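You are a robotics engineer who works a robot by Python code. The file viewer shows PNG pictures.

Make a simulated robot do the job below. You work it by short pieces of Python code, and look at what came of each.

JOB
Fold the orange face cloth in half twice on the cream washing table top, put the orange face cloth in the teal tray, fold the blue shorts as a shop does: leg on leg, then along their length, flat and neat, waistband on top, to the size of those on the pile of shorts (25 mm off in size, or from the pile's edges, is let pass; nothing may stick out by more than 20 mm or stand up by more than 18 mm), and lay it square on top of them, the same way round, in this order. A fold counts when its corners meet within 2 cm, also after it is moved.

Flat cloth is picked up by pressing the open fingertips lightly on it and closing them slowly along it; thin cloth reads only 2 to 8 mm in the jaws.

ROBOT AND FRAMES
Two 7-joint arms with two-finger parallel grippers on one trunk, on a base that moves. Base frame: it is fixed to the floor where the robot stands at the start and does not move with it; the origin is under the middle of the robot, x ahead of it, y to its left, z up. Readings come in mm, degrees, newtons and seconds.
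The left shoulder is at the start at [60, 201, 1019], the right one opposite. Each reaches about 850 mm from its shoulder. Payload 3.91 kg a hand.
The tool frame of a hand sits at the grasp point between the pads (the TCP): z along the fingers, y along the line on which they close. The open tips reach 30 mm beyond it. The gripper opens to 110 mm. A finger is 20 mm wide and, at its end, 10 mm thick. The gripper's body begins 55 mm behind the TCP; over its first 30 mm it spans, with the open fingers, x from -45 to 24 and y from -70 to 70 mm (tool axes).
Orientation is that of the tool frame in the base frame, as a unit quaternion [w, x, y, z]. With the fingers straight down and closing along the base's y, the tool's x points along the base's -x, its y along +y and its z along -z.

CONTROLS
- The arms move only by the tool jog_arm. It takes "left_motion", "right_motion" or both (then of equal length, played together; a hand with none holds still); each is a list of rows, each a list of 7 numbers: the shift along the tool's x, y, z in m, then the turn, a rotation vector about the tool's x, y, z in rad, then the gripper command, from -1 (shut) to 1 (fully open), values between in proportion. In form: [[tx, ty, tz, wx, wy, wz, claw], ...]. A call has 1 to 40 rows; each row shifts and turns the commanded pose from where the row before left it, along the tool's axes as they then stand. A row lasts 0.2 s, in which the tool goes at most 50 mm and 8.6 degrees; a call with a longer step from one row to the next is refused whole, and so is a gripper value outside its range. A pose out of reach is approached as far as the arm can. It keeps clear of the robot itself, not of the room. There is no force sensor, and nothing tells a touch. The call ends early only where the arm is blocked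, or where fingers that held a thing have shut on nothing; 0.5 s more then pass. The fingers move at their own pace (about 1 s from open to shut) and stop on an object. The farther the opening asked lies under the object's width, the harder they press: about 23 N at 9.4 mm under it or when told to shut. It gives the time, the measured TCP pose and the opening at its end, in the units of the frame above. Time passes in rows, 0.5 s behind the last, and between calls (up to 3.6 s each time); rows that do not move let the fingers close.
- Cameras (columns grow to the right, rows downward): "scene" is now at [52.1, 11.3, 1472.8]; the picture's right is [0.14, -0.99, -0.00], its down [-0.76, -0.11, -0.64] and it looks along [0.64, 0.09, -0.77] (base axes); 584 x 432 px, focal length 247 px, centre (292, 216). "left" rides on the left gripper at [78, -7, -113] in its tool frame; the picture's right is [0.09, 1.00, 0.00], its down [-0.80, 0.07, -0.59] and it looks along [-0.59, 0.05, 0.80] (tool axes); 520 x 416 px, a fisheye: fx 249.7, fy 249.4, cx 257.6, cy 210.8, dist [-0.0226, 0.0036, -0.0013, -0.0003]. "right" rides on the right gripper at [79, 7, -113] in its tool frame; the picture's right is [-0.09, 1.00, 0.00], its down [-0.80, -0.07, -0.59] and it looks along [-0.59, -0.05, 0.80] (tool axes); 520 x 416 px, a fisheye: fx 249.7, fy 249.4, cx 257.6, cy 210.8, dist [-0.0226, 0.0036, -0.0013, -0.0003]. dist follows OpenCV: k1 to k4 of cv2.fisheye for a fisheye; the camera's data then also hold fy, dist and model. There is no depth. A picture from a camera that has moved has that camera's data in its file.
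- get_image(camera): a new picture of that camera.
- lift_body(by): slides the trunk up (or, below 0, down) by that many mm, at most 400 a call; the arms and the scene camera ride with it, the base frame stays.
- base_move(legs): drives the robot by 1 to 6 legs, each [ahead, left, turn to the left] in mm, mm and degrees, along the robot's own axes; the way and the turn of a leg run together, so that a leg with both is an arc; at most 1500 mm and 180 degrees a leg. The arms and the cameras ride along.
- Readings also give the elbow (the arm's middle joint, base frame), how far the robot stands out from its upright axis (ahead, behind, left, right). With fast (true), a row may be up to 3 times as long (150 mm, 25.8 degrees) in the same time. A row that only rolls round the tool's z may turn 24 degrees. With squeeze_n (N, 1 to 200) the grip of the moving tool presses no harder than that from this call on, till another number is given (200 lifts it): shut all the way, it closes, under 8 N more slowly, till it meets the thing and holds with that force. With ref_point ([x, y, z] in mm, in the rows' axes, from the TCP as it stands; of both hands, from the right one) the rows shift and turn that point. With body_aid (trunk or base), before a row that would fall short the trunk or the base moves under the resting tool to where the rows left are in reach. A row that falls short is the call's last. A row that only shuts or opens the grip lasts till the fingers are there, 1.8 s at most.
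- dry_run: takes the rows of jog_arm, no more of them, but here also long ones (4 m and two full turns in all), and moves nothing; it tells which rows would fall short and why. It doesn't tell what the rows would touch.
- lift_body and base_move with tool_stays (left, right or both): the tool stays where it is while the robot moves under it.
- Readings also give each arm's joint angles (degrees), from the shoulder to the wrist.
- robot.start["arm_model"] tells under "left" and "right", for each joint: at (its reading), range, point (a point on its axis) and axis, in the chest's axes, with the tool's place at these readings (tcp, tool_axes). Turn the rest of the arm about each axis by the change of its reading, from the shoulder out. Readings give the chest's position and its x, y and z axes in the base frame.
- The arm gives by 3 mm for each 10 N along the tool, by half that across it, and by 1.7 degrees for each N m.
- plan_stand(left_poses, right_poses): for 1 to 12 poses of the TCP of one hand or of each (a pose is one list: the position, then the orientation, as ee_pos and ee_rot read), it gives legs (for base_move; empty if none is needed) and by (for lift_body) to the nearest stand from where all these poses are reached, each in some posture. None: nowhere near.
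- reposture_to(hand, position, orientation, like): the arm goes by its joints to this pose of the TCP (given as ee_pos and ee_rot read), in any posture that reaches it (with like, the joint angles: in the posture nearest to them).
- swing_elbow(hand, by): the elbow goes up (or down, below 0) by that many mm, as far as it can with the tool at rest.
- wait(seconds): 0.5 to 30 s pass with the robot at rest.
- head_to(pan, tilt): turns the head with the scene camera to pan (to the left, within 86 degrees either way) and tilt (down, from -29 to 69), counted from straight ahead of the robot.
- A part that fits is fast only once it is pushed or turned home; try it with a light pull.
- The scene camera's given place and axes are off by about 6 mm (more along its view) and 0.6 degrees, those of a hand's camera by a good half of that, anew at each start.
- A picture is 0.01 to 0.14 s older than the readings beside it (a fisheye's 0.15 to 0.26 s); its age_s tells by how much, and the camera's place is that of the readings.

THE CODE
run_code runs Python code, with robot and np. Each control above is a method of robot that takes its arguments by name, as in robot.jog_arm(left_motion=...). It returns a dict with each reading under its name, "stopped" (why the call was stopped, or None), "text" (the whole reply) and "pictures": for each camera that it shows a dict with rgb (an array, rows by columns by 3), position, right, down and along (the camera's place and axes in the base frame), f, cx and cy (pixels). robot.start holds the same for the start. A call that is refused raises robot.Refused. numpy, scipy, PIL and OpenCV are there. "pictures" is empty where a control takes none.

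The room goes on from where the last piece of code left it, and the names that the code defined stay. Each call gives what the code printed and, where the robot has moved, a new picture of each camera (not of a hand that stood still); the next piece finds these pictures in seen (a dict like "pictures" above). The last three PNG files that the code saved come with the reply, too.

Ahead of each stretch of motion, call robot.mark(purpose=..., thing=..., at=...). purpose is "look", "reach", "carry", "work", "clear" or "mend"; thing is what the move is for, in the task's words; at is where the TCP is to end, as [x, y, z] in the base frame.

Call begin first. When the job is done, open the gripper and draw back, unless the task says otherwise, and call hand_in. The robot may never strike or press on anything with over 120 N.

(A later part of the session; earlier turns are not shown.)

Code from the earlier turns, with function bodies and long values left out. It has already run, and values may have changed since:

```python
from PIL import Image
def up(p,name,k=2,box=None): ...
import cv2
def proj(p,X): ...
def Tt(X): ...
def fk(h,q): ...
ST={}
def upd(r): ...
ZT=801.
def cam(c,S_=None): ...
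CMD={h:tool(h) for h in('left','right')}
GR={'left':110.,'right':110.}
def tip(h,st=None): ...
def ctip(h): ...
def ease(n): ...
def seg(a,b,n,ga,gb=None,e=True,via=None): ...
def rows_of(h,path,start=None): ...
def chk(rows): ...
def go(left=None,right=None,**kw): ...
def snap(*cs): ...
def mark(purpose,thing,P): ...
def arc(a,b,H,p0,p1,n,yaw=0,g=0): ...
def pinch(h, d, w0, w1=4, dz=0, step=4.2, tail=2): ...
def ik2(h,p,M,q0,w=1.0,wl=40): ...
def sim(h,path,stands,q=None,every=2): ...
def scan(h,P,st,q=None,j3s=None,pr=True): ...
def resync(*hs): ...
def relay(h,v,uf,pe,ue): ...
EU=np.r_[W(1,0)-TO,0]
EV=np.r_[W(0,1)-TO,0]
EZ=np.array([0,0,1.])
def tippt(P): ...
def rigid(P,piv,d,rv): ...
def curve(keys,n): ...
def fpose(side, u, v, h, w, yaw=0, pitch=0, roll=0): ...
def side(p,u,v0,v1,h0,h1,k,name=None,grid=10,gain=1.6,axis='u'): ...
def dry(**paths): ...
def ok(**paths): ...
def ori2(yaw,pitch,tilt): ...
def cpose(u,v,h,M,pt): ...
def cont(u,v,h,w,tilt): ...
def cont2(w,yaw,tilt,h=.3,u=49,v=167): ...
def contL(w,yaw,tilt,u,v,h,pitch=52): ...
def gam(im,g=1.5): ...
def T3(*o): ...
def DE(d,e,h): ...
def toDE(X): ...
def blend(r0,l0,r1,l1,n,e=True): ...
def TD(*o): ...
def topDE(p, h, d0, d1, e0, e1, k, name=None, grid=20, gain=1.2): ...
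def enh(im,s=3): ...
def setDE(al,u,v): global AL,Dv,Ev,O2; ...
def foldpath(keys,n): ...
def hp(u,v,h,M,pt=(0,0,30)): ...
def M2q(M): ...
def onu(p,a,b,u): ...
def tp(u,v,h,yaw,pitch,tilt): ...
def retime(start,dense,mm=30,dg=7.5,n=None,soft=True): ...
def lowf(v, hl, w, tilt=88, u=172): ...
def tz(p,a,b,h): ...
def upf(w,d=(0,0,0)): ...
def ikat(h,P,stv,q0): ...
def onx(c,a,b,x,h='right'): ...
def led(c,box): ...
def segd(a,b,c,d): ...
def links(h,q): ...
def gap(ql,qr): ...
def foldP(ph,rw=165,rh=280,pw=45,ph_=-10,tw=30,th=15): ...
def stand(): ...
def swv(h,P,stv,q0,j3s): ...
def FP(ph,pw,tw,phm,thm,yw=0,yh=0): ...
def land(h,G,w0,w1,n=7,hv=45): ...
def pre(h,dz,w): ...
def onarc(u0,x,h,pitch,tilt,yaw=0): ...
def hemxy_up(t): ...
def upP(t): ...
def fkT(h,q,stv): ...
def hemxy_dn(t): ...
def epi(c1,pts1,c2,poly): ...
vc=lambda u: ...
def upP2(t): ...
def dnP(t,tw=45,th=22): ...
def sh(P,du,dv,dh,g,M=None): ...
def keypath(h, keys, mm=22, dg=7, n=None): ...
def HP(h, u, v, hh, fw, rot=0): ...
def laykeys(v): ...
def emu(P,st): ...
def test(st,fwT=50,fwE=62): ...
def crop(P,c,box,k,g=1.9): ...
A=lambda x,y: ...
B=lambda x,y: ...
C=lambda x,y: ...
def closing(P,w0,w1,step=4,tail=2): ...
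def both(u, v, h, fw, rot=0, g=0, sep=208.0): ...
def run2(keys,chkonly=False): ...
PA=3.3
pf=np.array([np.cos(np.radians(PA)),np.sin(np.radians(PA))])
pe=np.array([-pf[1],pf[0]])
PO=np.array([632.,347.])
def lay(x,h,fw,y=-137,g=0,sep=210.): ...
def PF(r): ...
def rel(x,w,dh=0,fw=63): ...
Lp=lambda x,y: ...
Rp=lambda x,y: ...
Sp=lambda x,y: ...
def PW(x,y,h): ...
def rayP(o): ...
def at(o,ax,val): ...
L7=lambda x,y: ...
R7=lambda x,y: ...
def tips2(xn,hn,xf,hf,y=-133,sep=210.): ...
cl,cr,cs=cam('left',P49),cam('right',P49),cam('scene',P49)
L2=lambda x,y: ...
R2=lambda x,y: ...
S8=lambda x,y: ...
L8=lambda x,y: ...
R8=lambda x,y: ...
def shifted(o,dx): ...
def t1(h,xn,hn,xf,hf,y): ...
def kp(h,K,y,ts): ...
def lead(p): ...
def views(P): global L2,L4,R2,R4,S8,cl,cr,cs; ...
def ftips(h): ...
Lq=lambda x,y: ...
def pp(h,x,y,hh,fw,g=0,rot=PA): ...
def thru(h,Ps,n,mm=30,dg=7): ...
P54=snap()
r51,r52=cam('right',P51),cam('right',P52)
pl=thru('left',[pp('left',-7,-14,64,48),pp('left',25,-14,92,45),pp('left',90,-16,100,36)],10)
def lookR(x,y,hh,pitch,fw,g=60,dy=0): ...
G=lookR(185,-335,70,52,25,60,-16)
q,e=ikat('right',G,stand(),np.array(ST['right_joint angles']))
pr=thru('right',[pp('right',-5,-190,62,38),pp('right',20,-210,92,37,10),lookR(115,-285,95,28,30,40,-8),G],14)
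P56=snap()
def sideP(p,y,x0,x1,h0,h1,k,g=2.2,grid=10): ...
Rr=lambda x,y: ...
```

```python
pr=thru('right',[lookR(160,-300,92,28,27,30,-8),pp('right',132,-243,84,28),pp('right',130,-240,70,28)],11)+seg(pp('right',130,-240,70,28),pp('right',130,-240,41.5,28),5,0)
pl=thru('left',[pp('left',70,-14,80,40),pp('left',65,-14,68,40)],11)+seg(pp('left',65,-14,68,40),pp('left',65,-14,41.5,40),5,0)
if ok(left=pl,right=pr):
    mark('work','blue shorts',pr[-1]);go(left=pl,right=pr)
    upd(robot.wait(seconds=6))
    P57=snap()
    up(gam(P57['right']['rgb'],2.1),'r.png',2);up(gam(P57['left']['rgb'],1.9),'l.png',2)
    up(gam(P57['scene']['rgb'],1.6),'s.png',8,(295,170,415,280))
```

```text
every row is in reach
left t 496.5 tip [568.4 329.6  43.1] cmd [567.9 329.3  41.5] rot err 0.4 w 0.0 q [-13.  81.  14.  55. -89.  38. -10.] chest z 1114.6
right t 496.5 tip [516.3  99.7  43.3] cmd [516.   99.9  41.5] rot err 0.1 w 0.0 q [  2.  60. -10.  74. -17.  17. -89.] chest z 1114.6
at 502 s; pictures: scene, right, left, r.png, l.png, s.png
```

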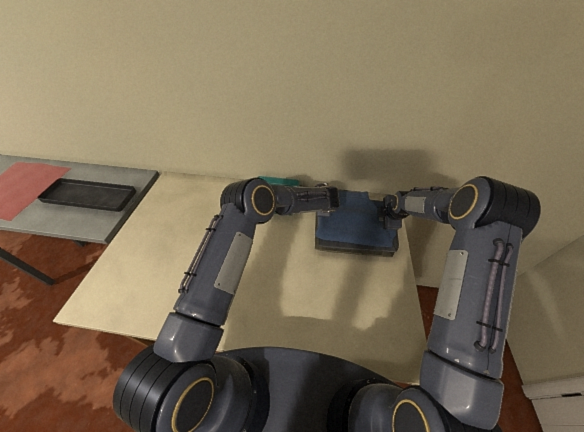

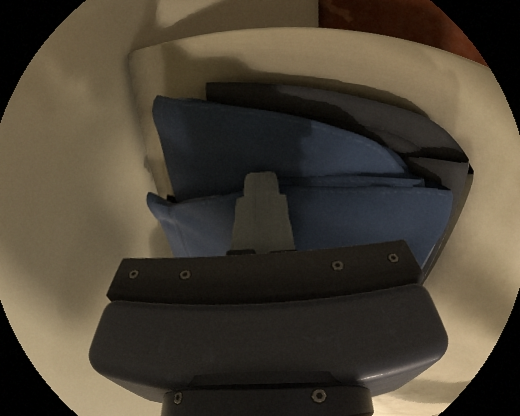

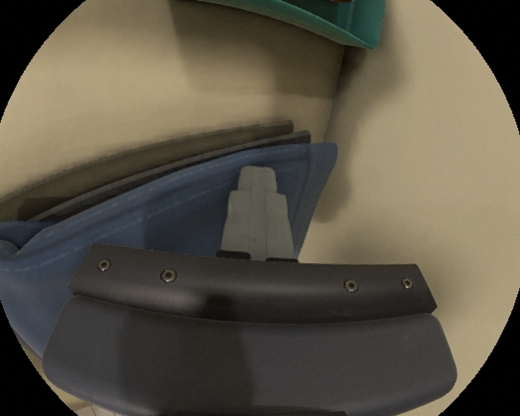

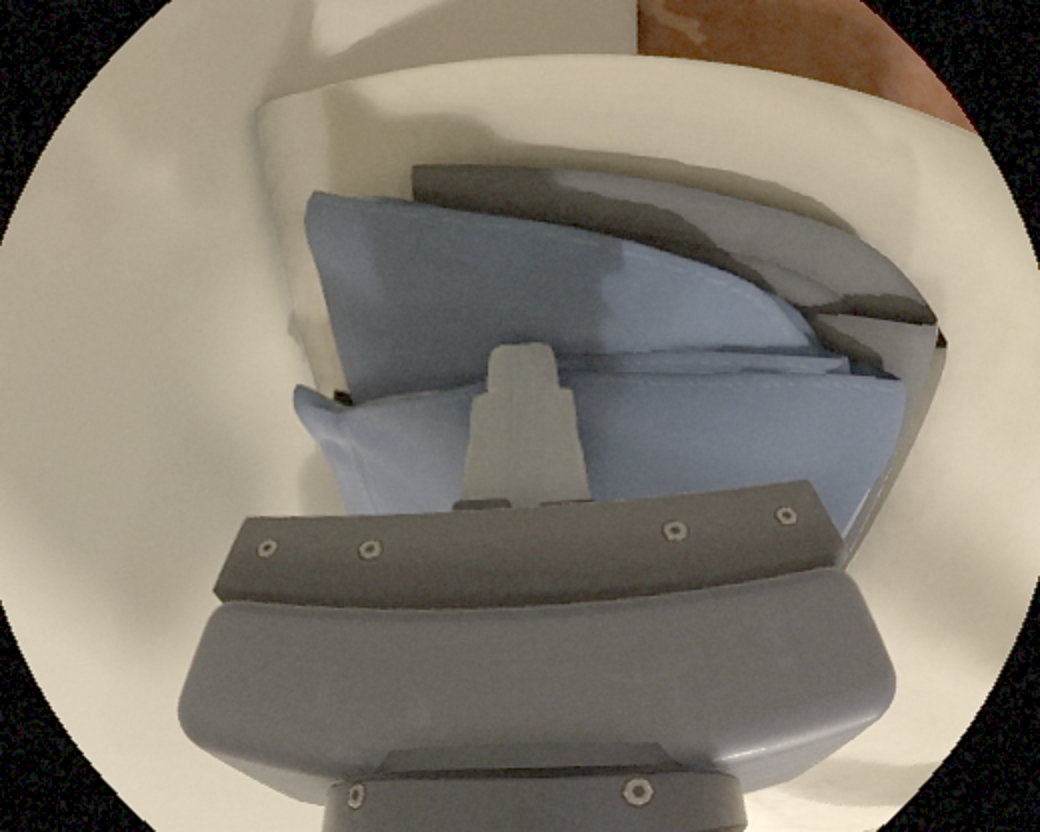

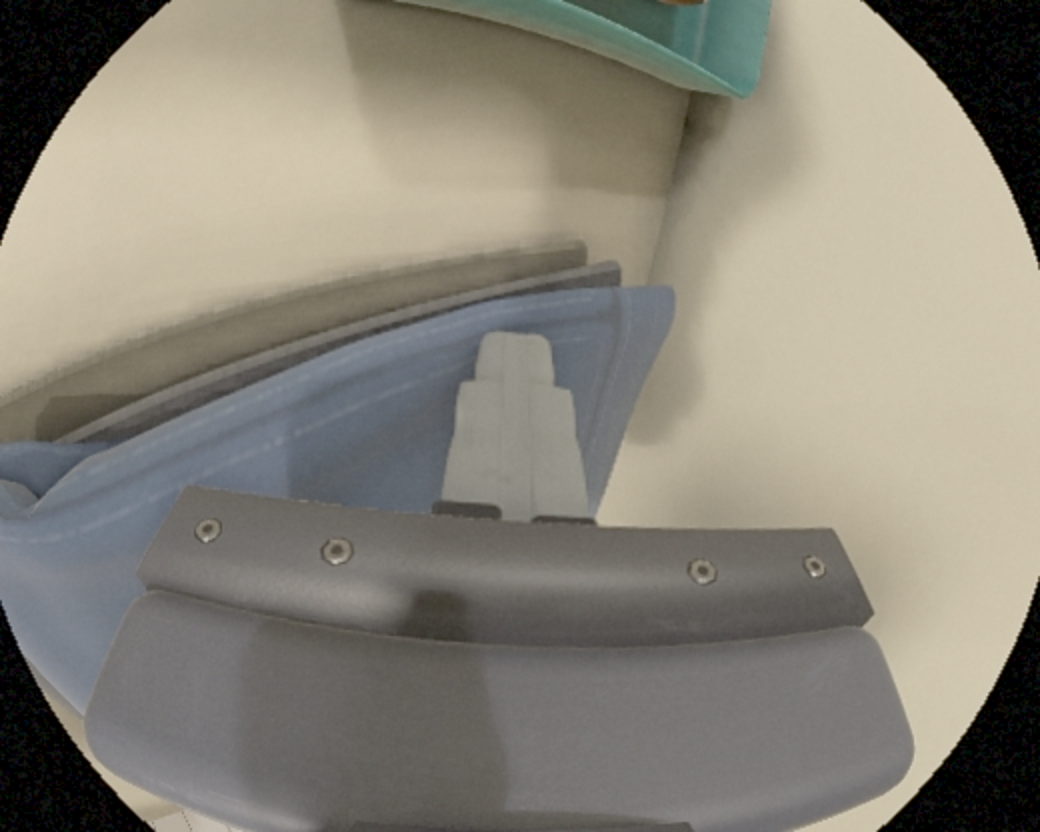

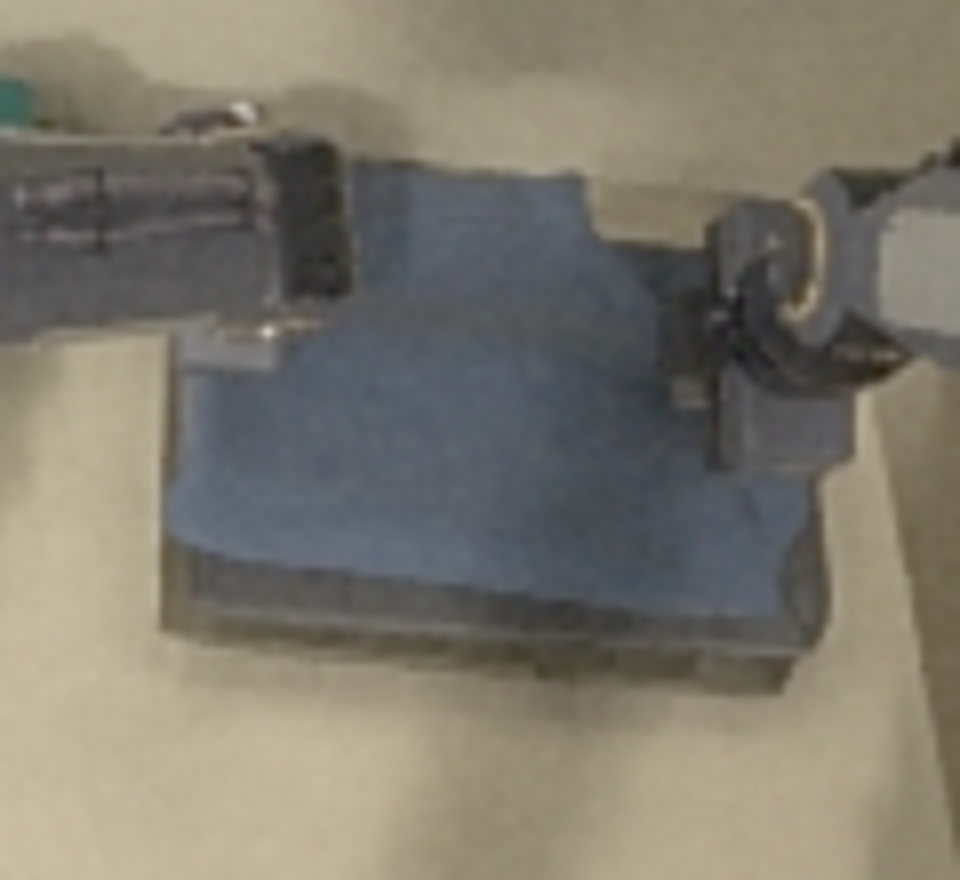

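```python
views(P57);print([at(S8(*p),2,52) for p in[(370,312),(500,340),(620,356)]])
xw=112
pl=thru('left',[pp('left',67,-14,62,39),pp('left',105,-14,76,34),pp('left',143,-14,66,29)],7)+seg(pp('left',143,-14,66,29),pp('left',145,-14,41,28),4,0)
pr=thru('right',[pp('right',130,-238,62,28),pp('right',122,-210,78,28),pp('right',xw,-178,68,28)],7)+seg(pp('right',xw,-178,68,28),pp('right',xw,-176,41.5,28),4,0)
if ok(left=pl,right=pr):
    mark('work','blue shorts',pr[-1]);go(left=pl,right=pr)
    upd(robot.wait(seconds=6))
    P58=snap()
    up(gam(P58['right']['rgb'],2.1),'r.png',2);up(gam(P58['left']['rgb'],1.9),'l.png',2)
```

```text
[[100.0, -89.0, 52.0], [113.0, -150.0, 52.0], [119.0, -206.0, 52.0]]
every row is in reach
left t 505.1 tip [487.9 325.3  42.8] cmd [488.  324.7  41. ] rot err 0.5 w 0.0 q [-12.  73.  17.  69. -79.  43. -14.] chest z 1115.5
right t 505.1 tip [530.  165.8  43.9] cmd [530.3 164.8  41.5] rot err 0.2 w 0.0 q [ -8.  64. -15.  70. -14.  19. -82.] chest z 1115.5
at 511 s; pictures: scene, right, left, r.png, l.png
```

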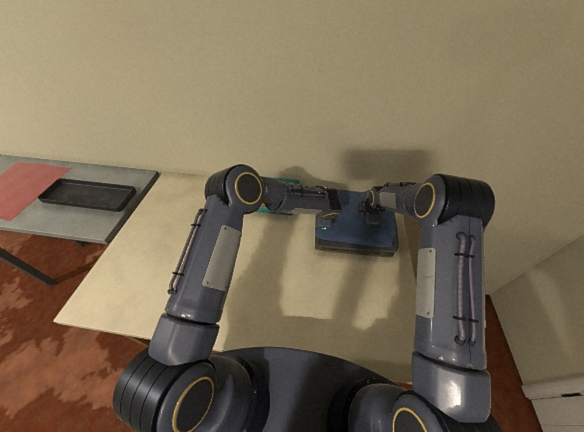

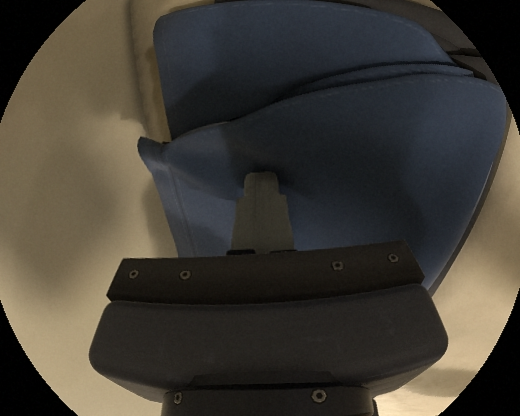

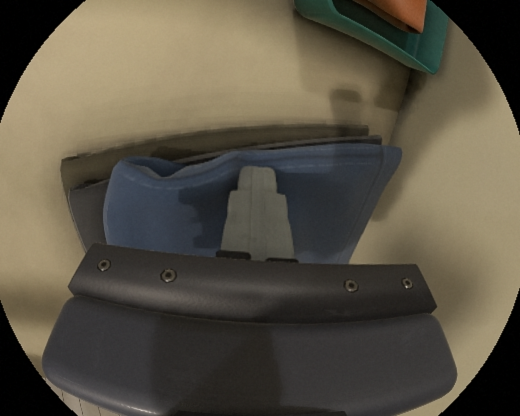

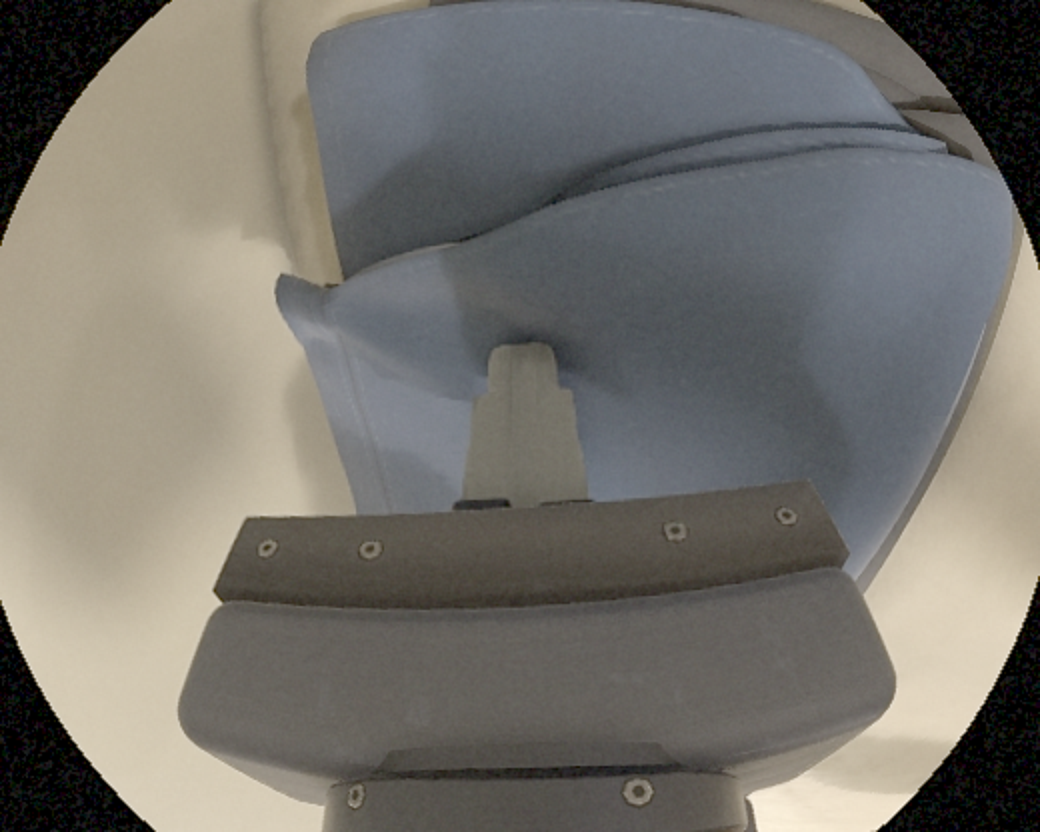

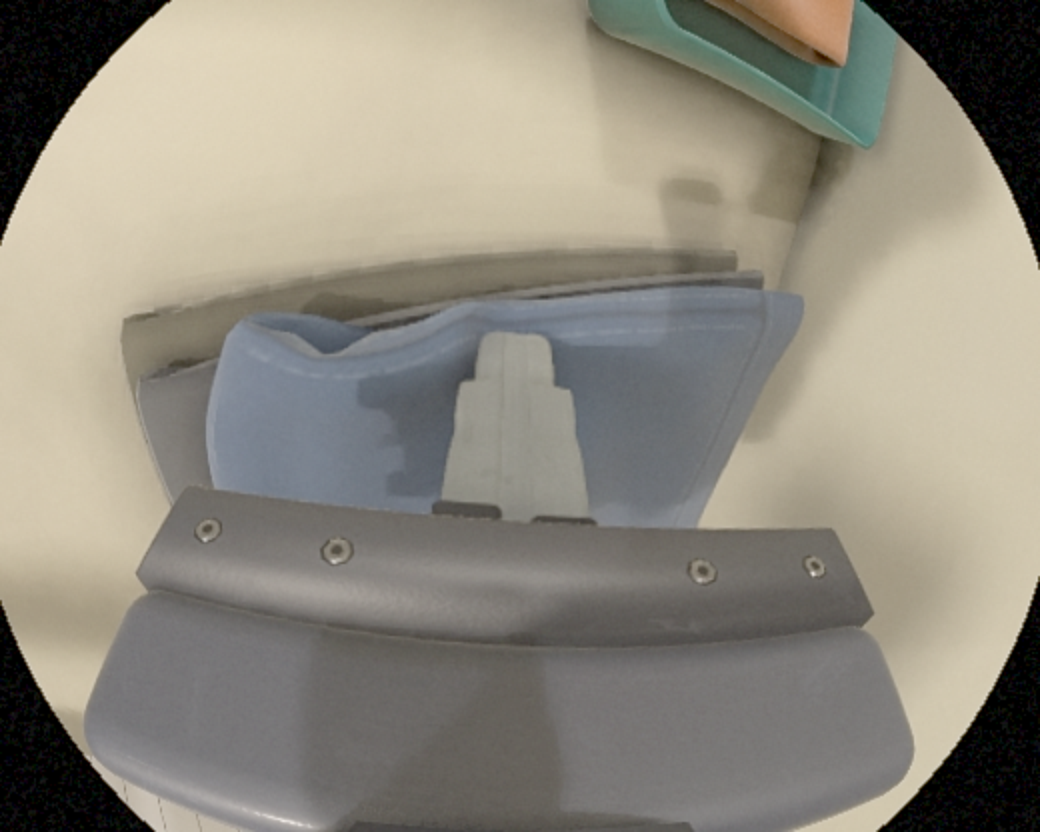

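```python
views(P58);print([at(L2(245,320),2,h) for h in(44,52,60)],[at(L2(208,430),2,h) for h in(44,52,60)])
pl=thru('left',[pp('left',147,-14,64,27),pp('left',185,-10,80,22),pp('left',222,-8,70,16)],8)+seg(pp('left',222,-8,70,16),pp('left',223,-8,40,15),5,0)
pr=thru('right',[pp('right',xw,-178,62,28),pp('right',72,-240,84,32),pp('right',30,-292,62,36)],8)+seg(pp('right',30,-292,62,36),pp('right',32,-292,27,36),5,0)
if ok(left=pl,right=pr):
    mark('work','blue shorts',pr[-1]);go(left=pl,right=pr)
    P59=snap()
    up(gam(P59['right']['rgb'],2.3),'r.png',4,(160,60,420,260));up(gam(P59['left']['rgb'],1.9),'l.png',4,(130,70,390,260))
```

```text
[[220.0, 14.0, 44.0], [219.0, 18.0, 52.0], [219.0, 21.0, 60.0]] [[236.0, -14.0, 44.0], [235.0, -8.0, 52.0], [233.0, -3.0, 60.0]]
every row is in reach
left t 514.0 tip [410.4 326.8  41. ] cmd [409.8 326.2  40. ] rot err 0.1 w 0.0 q [ -8.  69.  24.  77. -69.  50. -19.] chest z 1114.7
right t 514.0 tip [617.3  53.4  26.8] cmd [616.9  53.6  27. ] rot err 0.3 w 0.0 q [  11.   74.   -2.   44.  -14.   23. -100.] chest z 1114.7
at 514 s; pictures: scene, right, left, r.png, l.png
```

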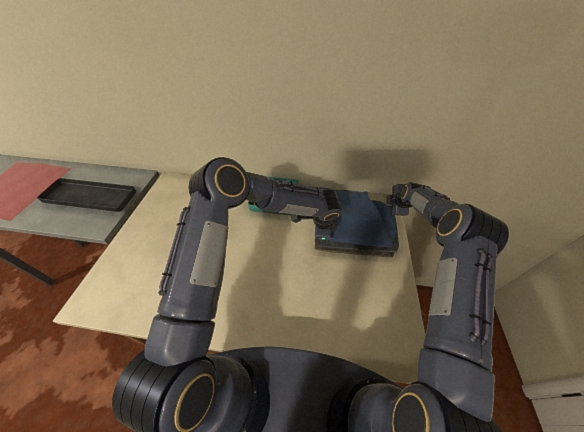

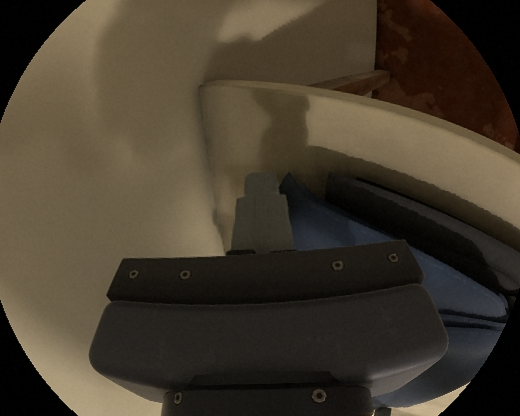

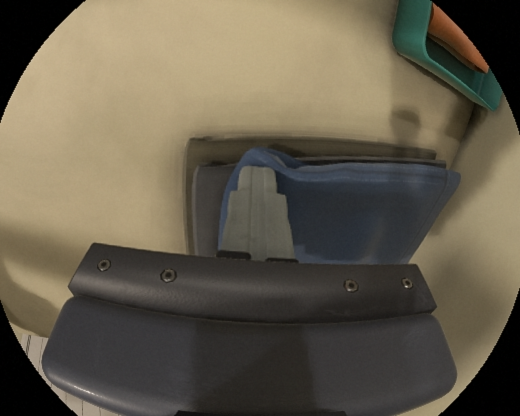

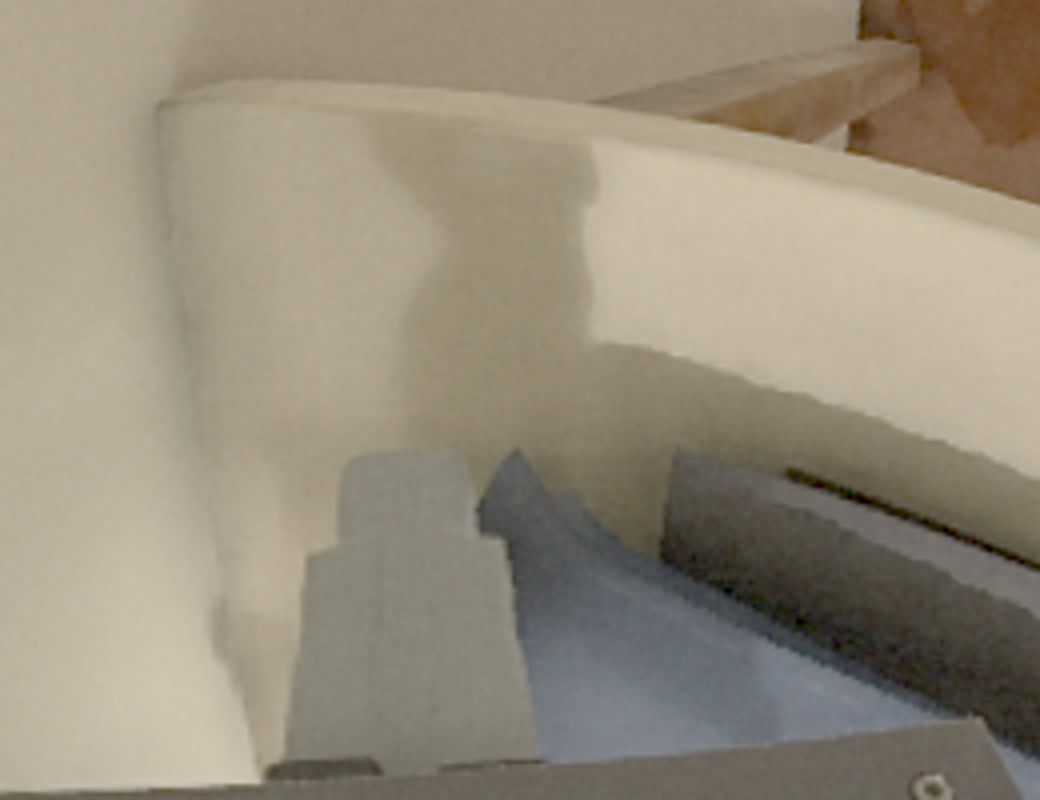

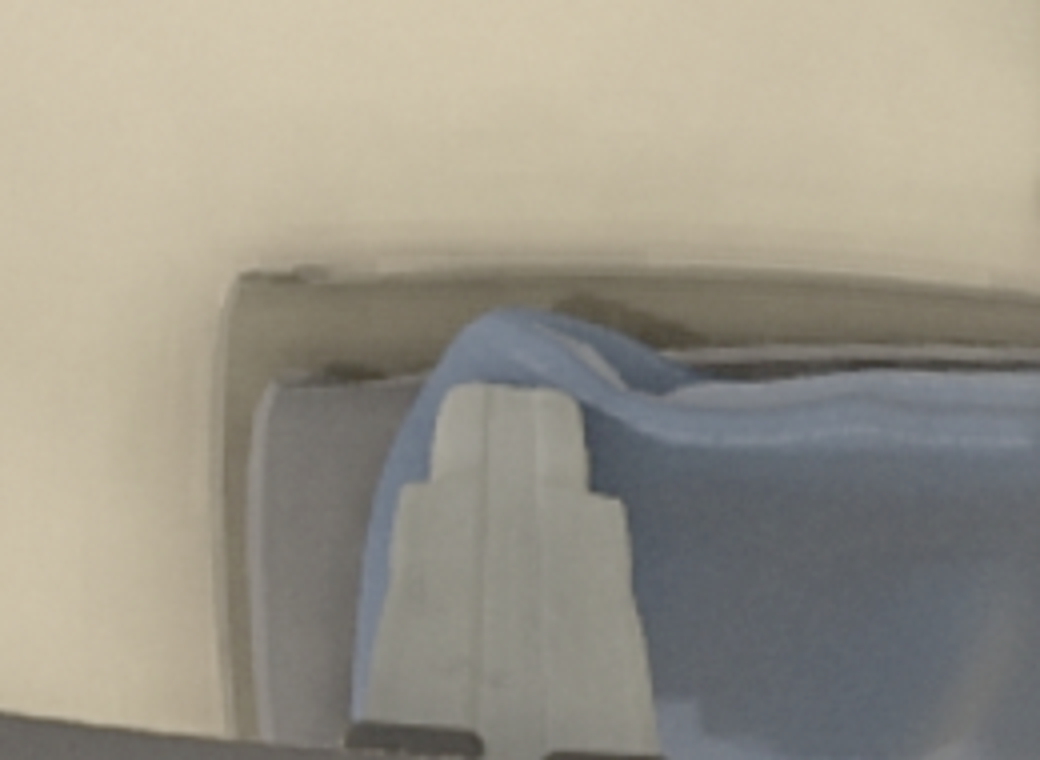

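```python
upd(robot.wait(seconds=6))
def lookL(x,y,hh,pitch,fw,g=0,dy=0):
    c=PO-x*pf+y*pe;return (*tp(c[0],c[1],hh,-90+PA+dy,pitch,fw),g)
GRr=lookR(190,-330,76,60,20,0,-18);GL=lookL(195,45,76,60,20,0,18)
for h,G in(('left',GL),('right',GRr)):
    q,e=ikat(h,G,stand(),np.array(ST[h+'_joint angles']));print(e,q.round(),(fk(h,q)[2][3]+stand()[:3]-[0,0,ZT]).round(),PF(Tt(G[0]+G[1]@[79,0,-113])-[0,0,ZT]))
pr=thru('right',[pp('right',29,-292,62,36),lookR(60,-305,88,8,33,0,-3),lookR(130,-320,88,34,26,0,-10),GRr],13)
pl=thru('left',[pp('left',223,-8,66,15),lookL(215,12,84,20,17,0,6),GL],13)
if ok(left=pl,right=pr):
    mark('look','blue shorts',GRr);go(left=pl,right=pr)
    P60=snap();views(P60)
    Image.fromarray(np.vstack([np.rot90(crop(P60,'right',(100,70,440,230),4,2.2),2),np.rot90(crop(P60,'left',(90,70,430,230),4,2.0),2)])).save('r.png')
    Image.fromarray(np.vstack([sideP(cr,y,-50,300,15,75,4.5) for y in(-299,-240,-200,-15)]+[sideP(cl,y,-50,300,15,75,4.5,2.0) for y in(-5,)])).save('t.png')
    up(gam(P60['scene']['rgb'],1.6),'s.png',8,(295,170,415,280))
```

```text
0.04009077708496081 [ 45.  84.  60.  92. -70.  15. -54.] [126. 786. 267.] ([246.0, 200.0, 79.0], None)
0.018267145062660296 [  49.   73.   37.   47.   10.   67. -132.] [ 100. -116.  326.] ([241.0, -485.0, 79.0], None)
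every row is in reach
left t 523.1 tip [434.8 381.5  69.1] cmd [434.7 380.7  68.3] rot err 0.3 w 0.0 q [ 45.  82.  58.  93. -68.  13. -55.] chest z 1115.1
right t 523.1 tip [460.9   5.7  68.3] cmd [461.3   6.6  68.3] rot err 0.1 w 0.0 q [  49.   71.   35.   49.   13.   66. -133.] chest z 1115.1
at 523 s; pictures: scene, right, left, r.png, t.png, s.png
```

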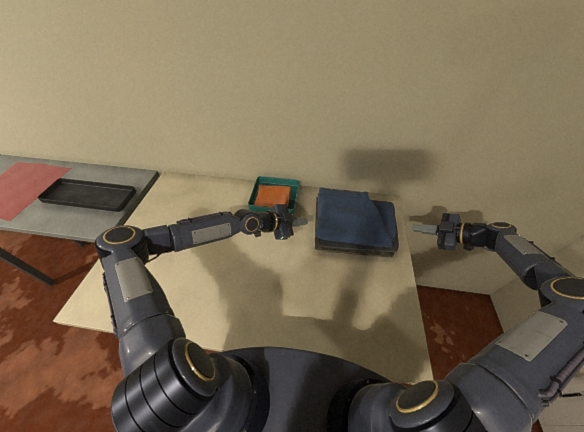

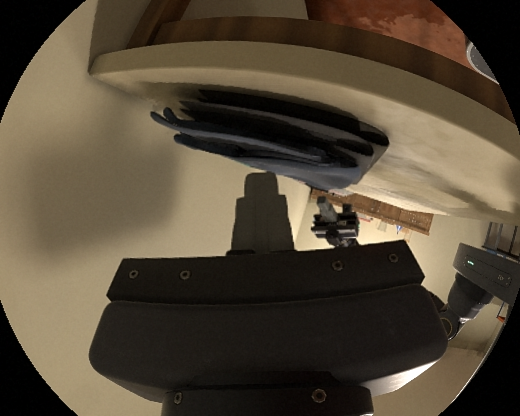

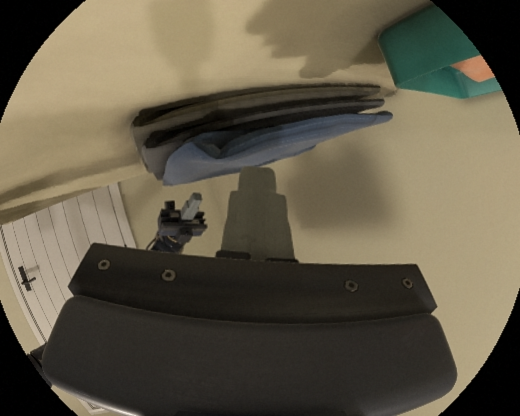

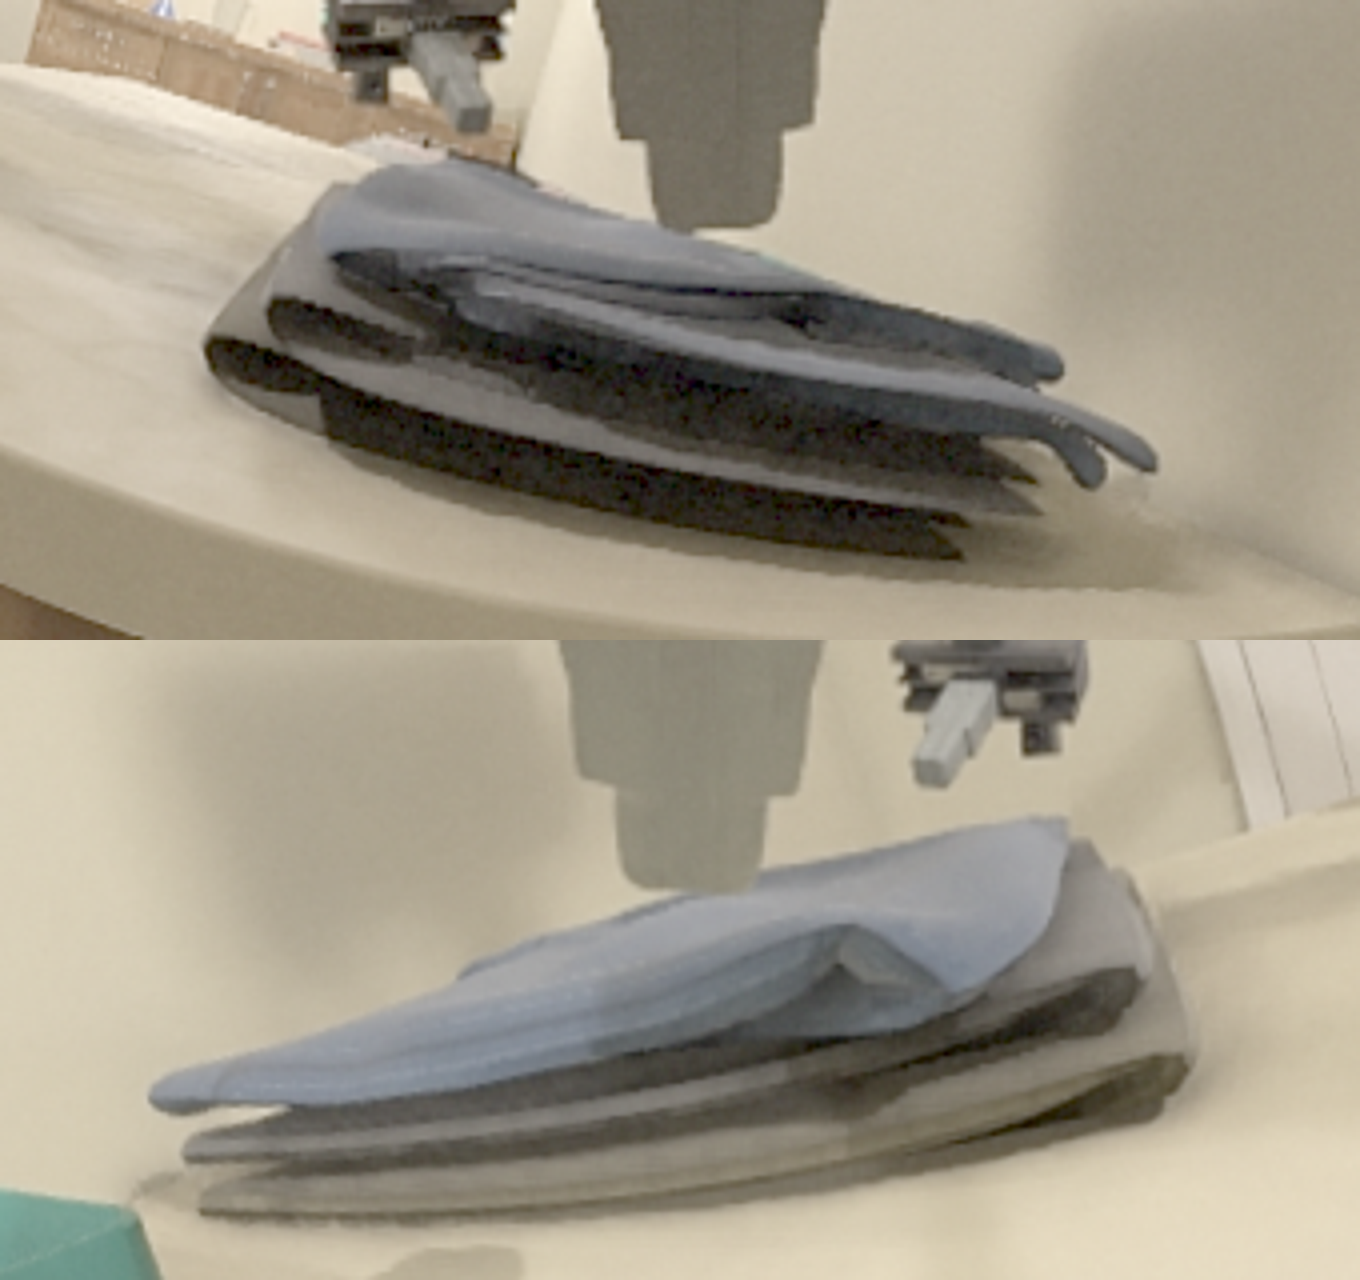

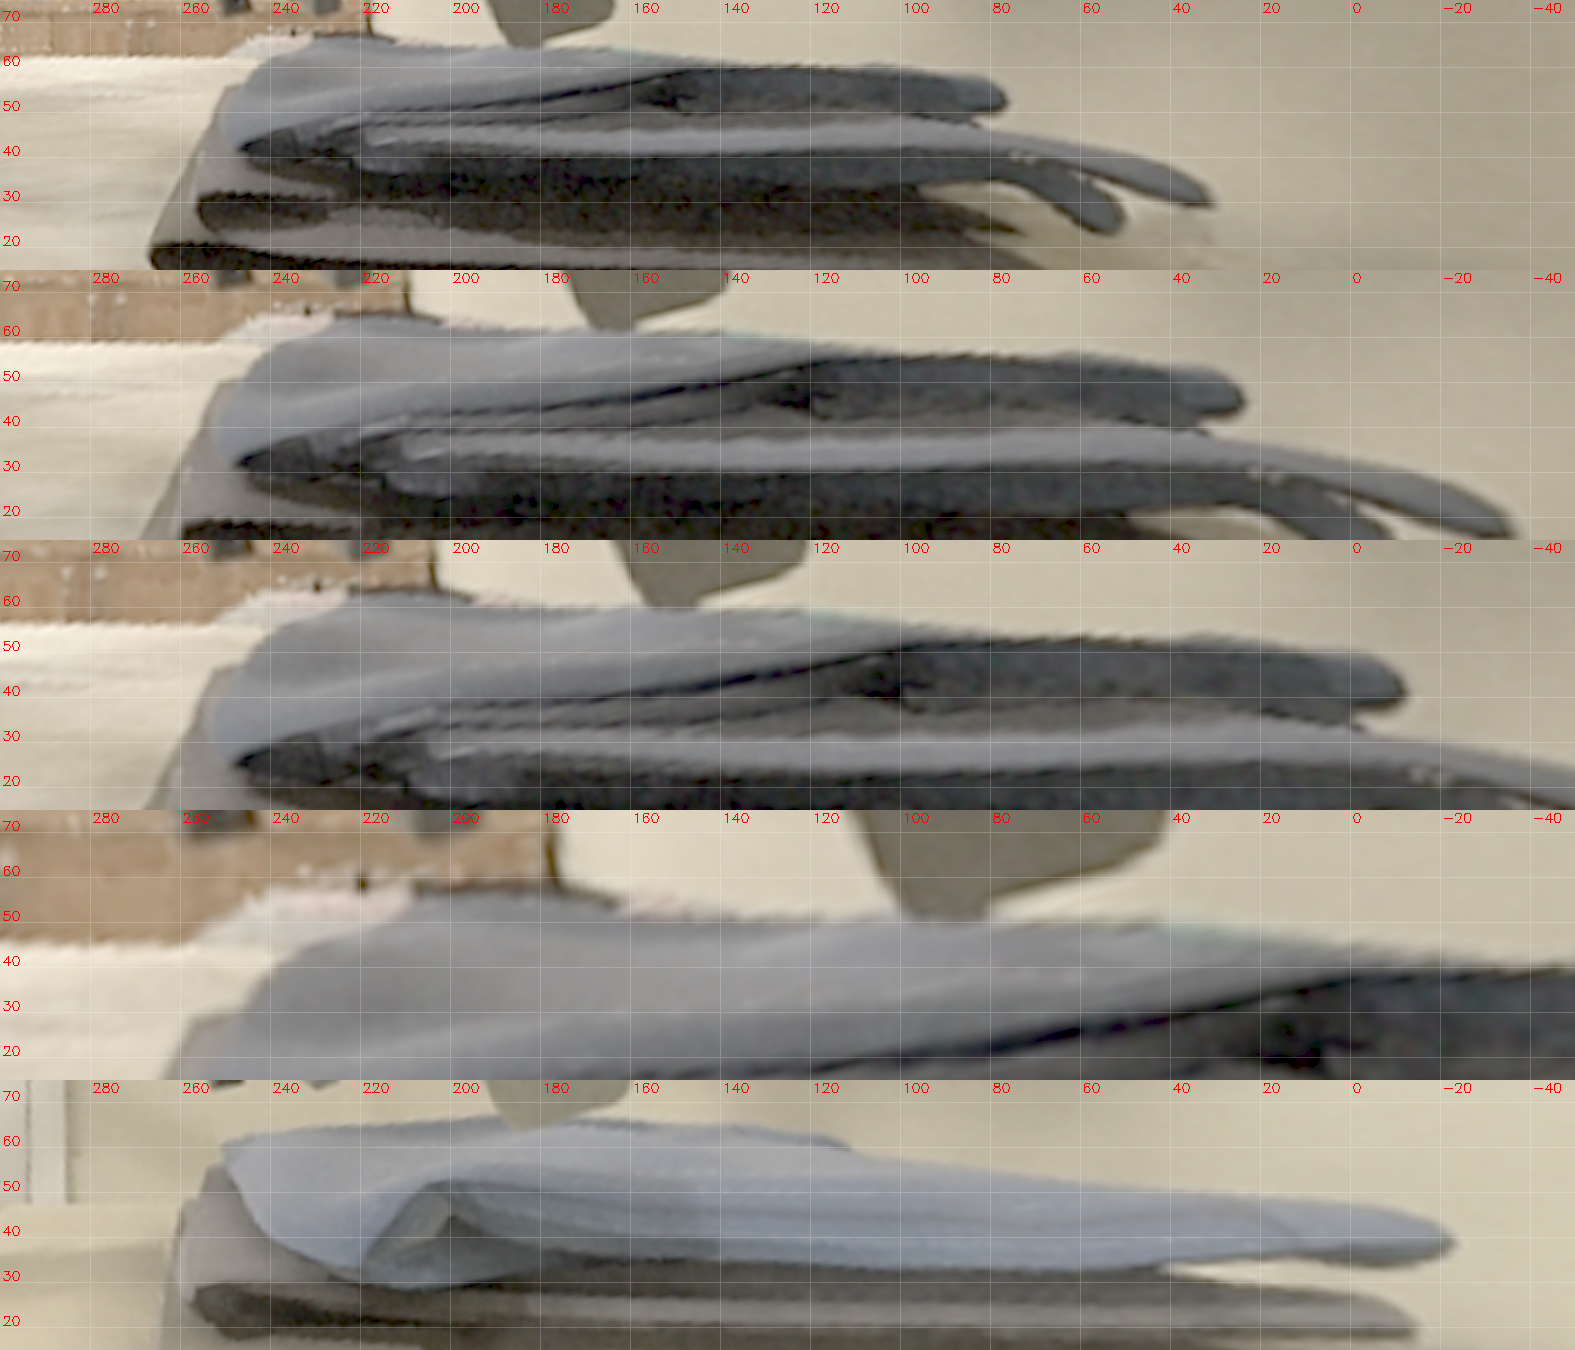

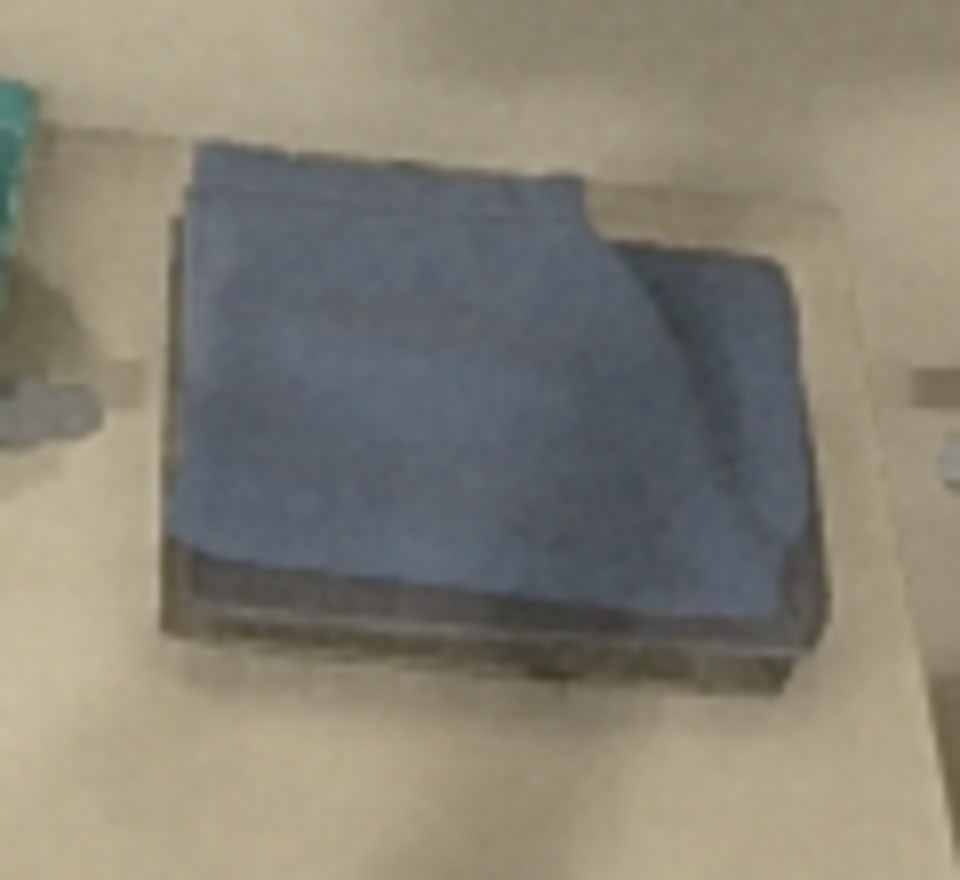

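```python
print('cams',rayP(L2(0,0))[0].round(),rayP(R2(0,0))[0].round())
views(P59);Lz=lambda x,y:(cl,130+x/4,70+y/4)
print('top edge',[at(Lz(*p),2,24) for p in[(250,500),(258,720)]],'low edge',[at(Lz(*p),2,8) for p in[(215,450),(224,720)]],'fold',[at(Lz(*p),2,40) for p in[(385,470),(355,680)]])
yL=-38
pl=thru('left',[lookL(225,10,90,30,28,16,8),t1('left',276,52,249,74,yL)],10)
pl+=kp('left',[(0,276,52,249,74),(.5,275,22,248,43),(1,273.5,5,247.5,25.5)],yL,ease(6))
if ok(left=pl):
    mark('mend','pile of shorts',pl[-1]);go(left=pl+[pl[-1]]);print(ftips('left'))
    P61=snap();up(gam(P61['left']['rgb'],1.9),'l.png',4,(160,70,430,280))
```

```text
cams [248. 189.  76.] [ 245. -488.   74.]
top edge [[262.0, -26.0, 24.0], [264.0, -79.0, 24.0]] low edge [[268.0, -25.0, 8.0], [272.0, -94.0, 8.0]] fold [[241.0, -12.0, 40.0], [246.0, -55.0, 40.0]]
every row is in reach
left t 526.6 tip [373.1 294.   18.8] cmd [374.1 294.1  15.2] rot err 0.2 w 33.8 q [-65.  85. -44.  96. -10.  -1. -22.] chest z 1115.3
[[248.0, -38.0, 29.0], [275.0, -38.0, 8.0]]
at 527 s; pictures: scene, left, l.png
```

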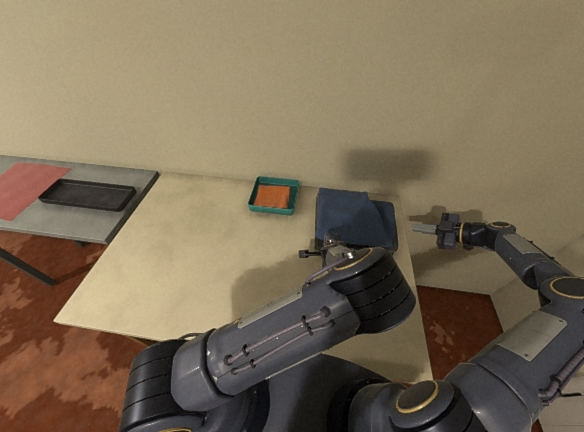

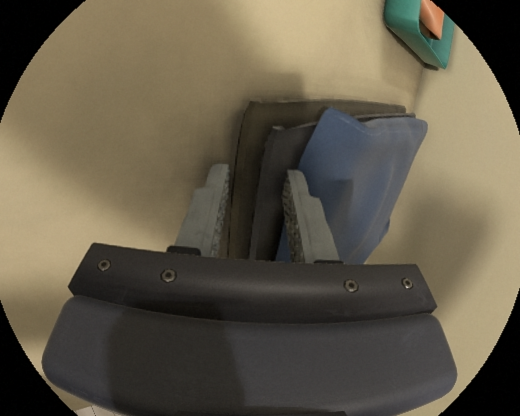

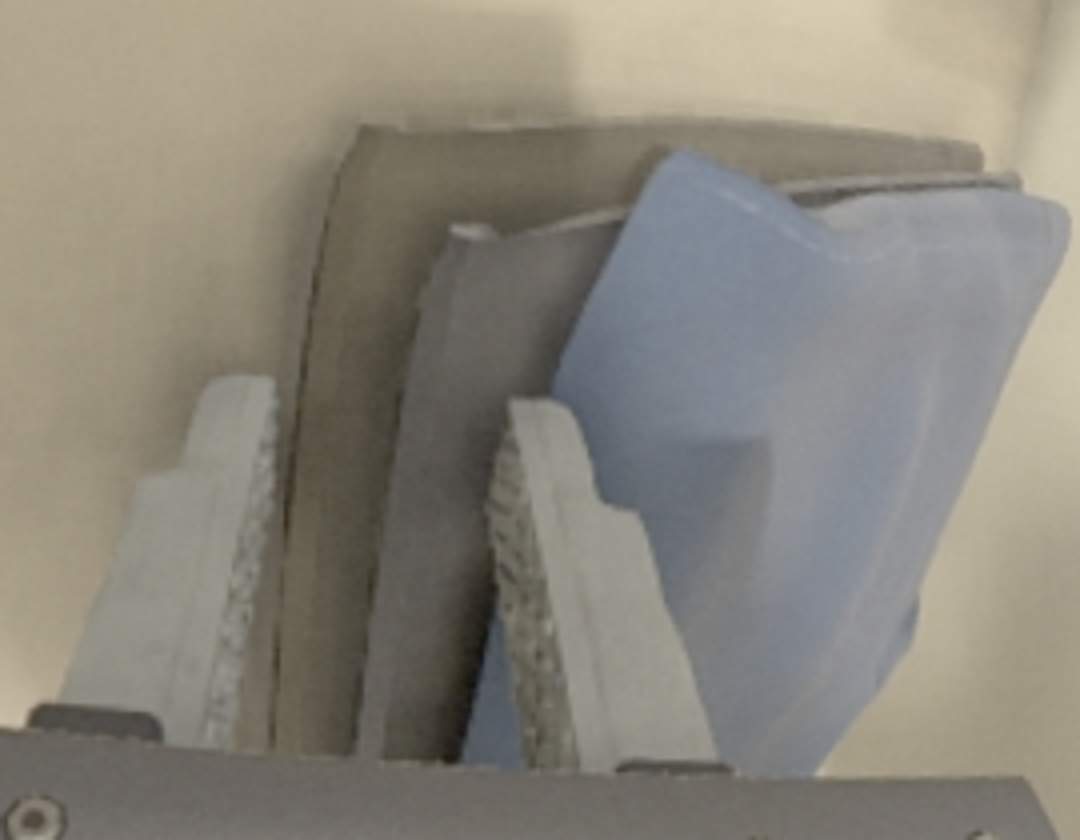

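```python
import inspect
print(ftips('left'))
```

```text
[[248.0, -38.0, 29.0], [275.0, -38.0, 8.0]]
at 527 s; pictures: none, as the robot has not moved
```

```python
P62=snap();views(P62)
Image.fromarray(np.vstack([np.hstack([crop(P62,'left',(0,0,520,416),1),crop(P62,'right',(0,0,520,416),1)])])).resize((1560,624),Image.BICUBIC).save('a.png')
Image.fromarray(crop(P62,'scene',(200,100,500,330),4)).save('b.png')
print(ST.keys())
print(CMD, GR)
```

```text
dict_keys(['stopped', 't', 'left_ee_pos', 'left_ee_rot', 'left_gripper_width', 'left_joint angles', 'left_elbow', 'right_ee_pos', 'right_ee_rot', 'right_gripper_width', 'right_joint angles', 'right_elbow', 'trunk travel left (down, up)', 'robot x, y, heading', 'stands out', 'chest position', 'chest axes', 'head pan, tilt', 'arm_model', "left joints allow a turn about the tool's z of", "right joints allow a turn about the tool's z of", 'right hand out of reach, approached as far as the arm can'])
{'left': (array([914.7,  74.8, 839.8]), array([[ 0.3,  0.7,  0.6],
       [ 0.9, -0.2, -0.2],
       [ 0. ,  0.6, -0.8]])), 'right': (array([ 887.5, -248.3,  891.1]), array([[-0.1, -0.8,  0.7],
       [-0.6,  0.6,  0.6],
       [-0.8, -0.3, -0.5]]))} {'left': 33.10966626228659, 'right': 0.0}
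at 527 s; pictures: a.png, b.png
```

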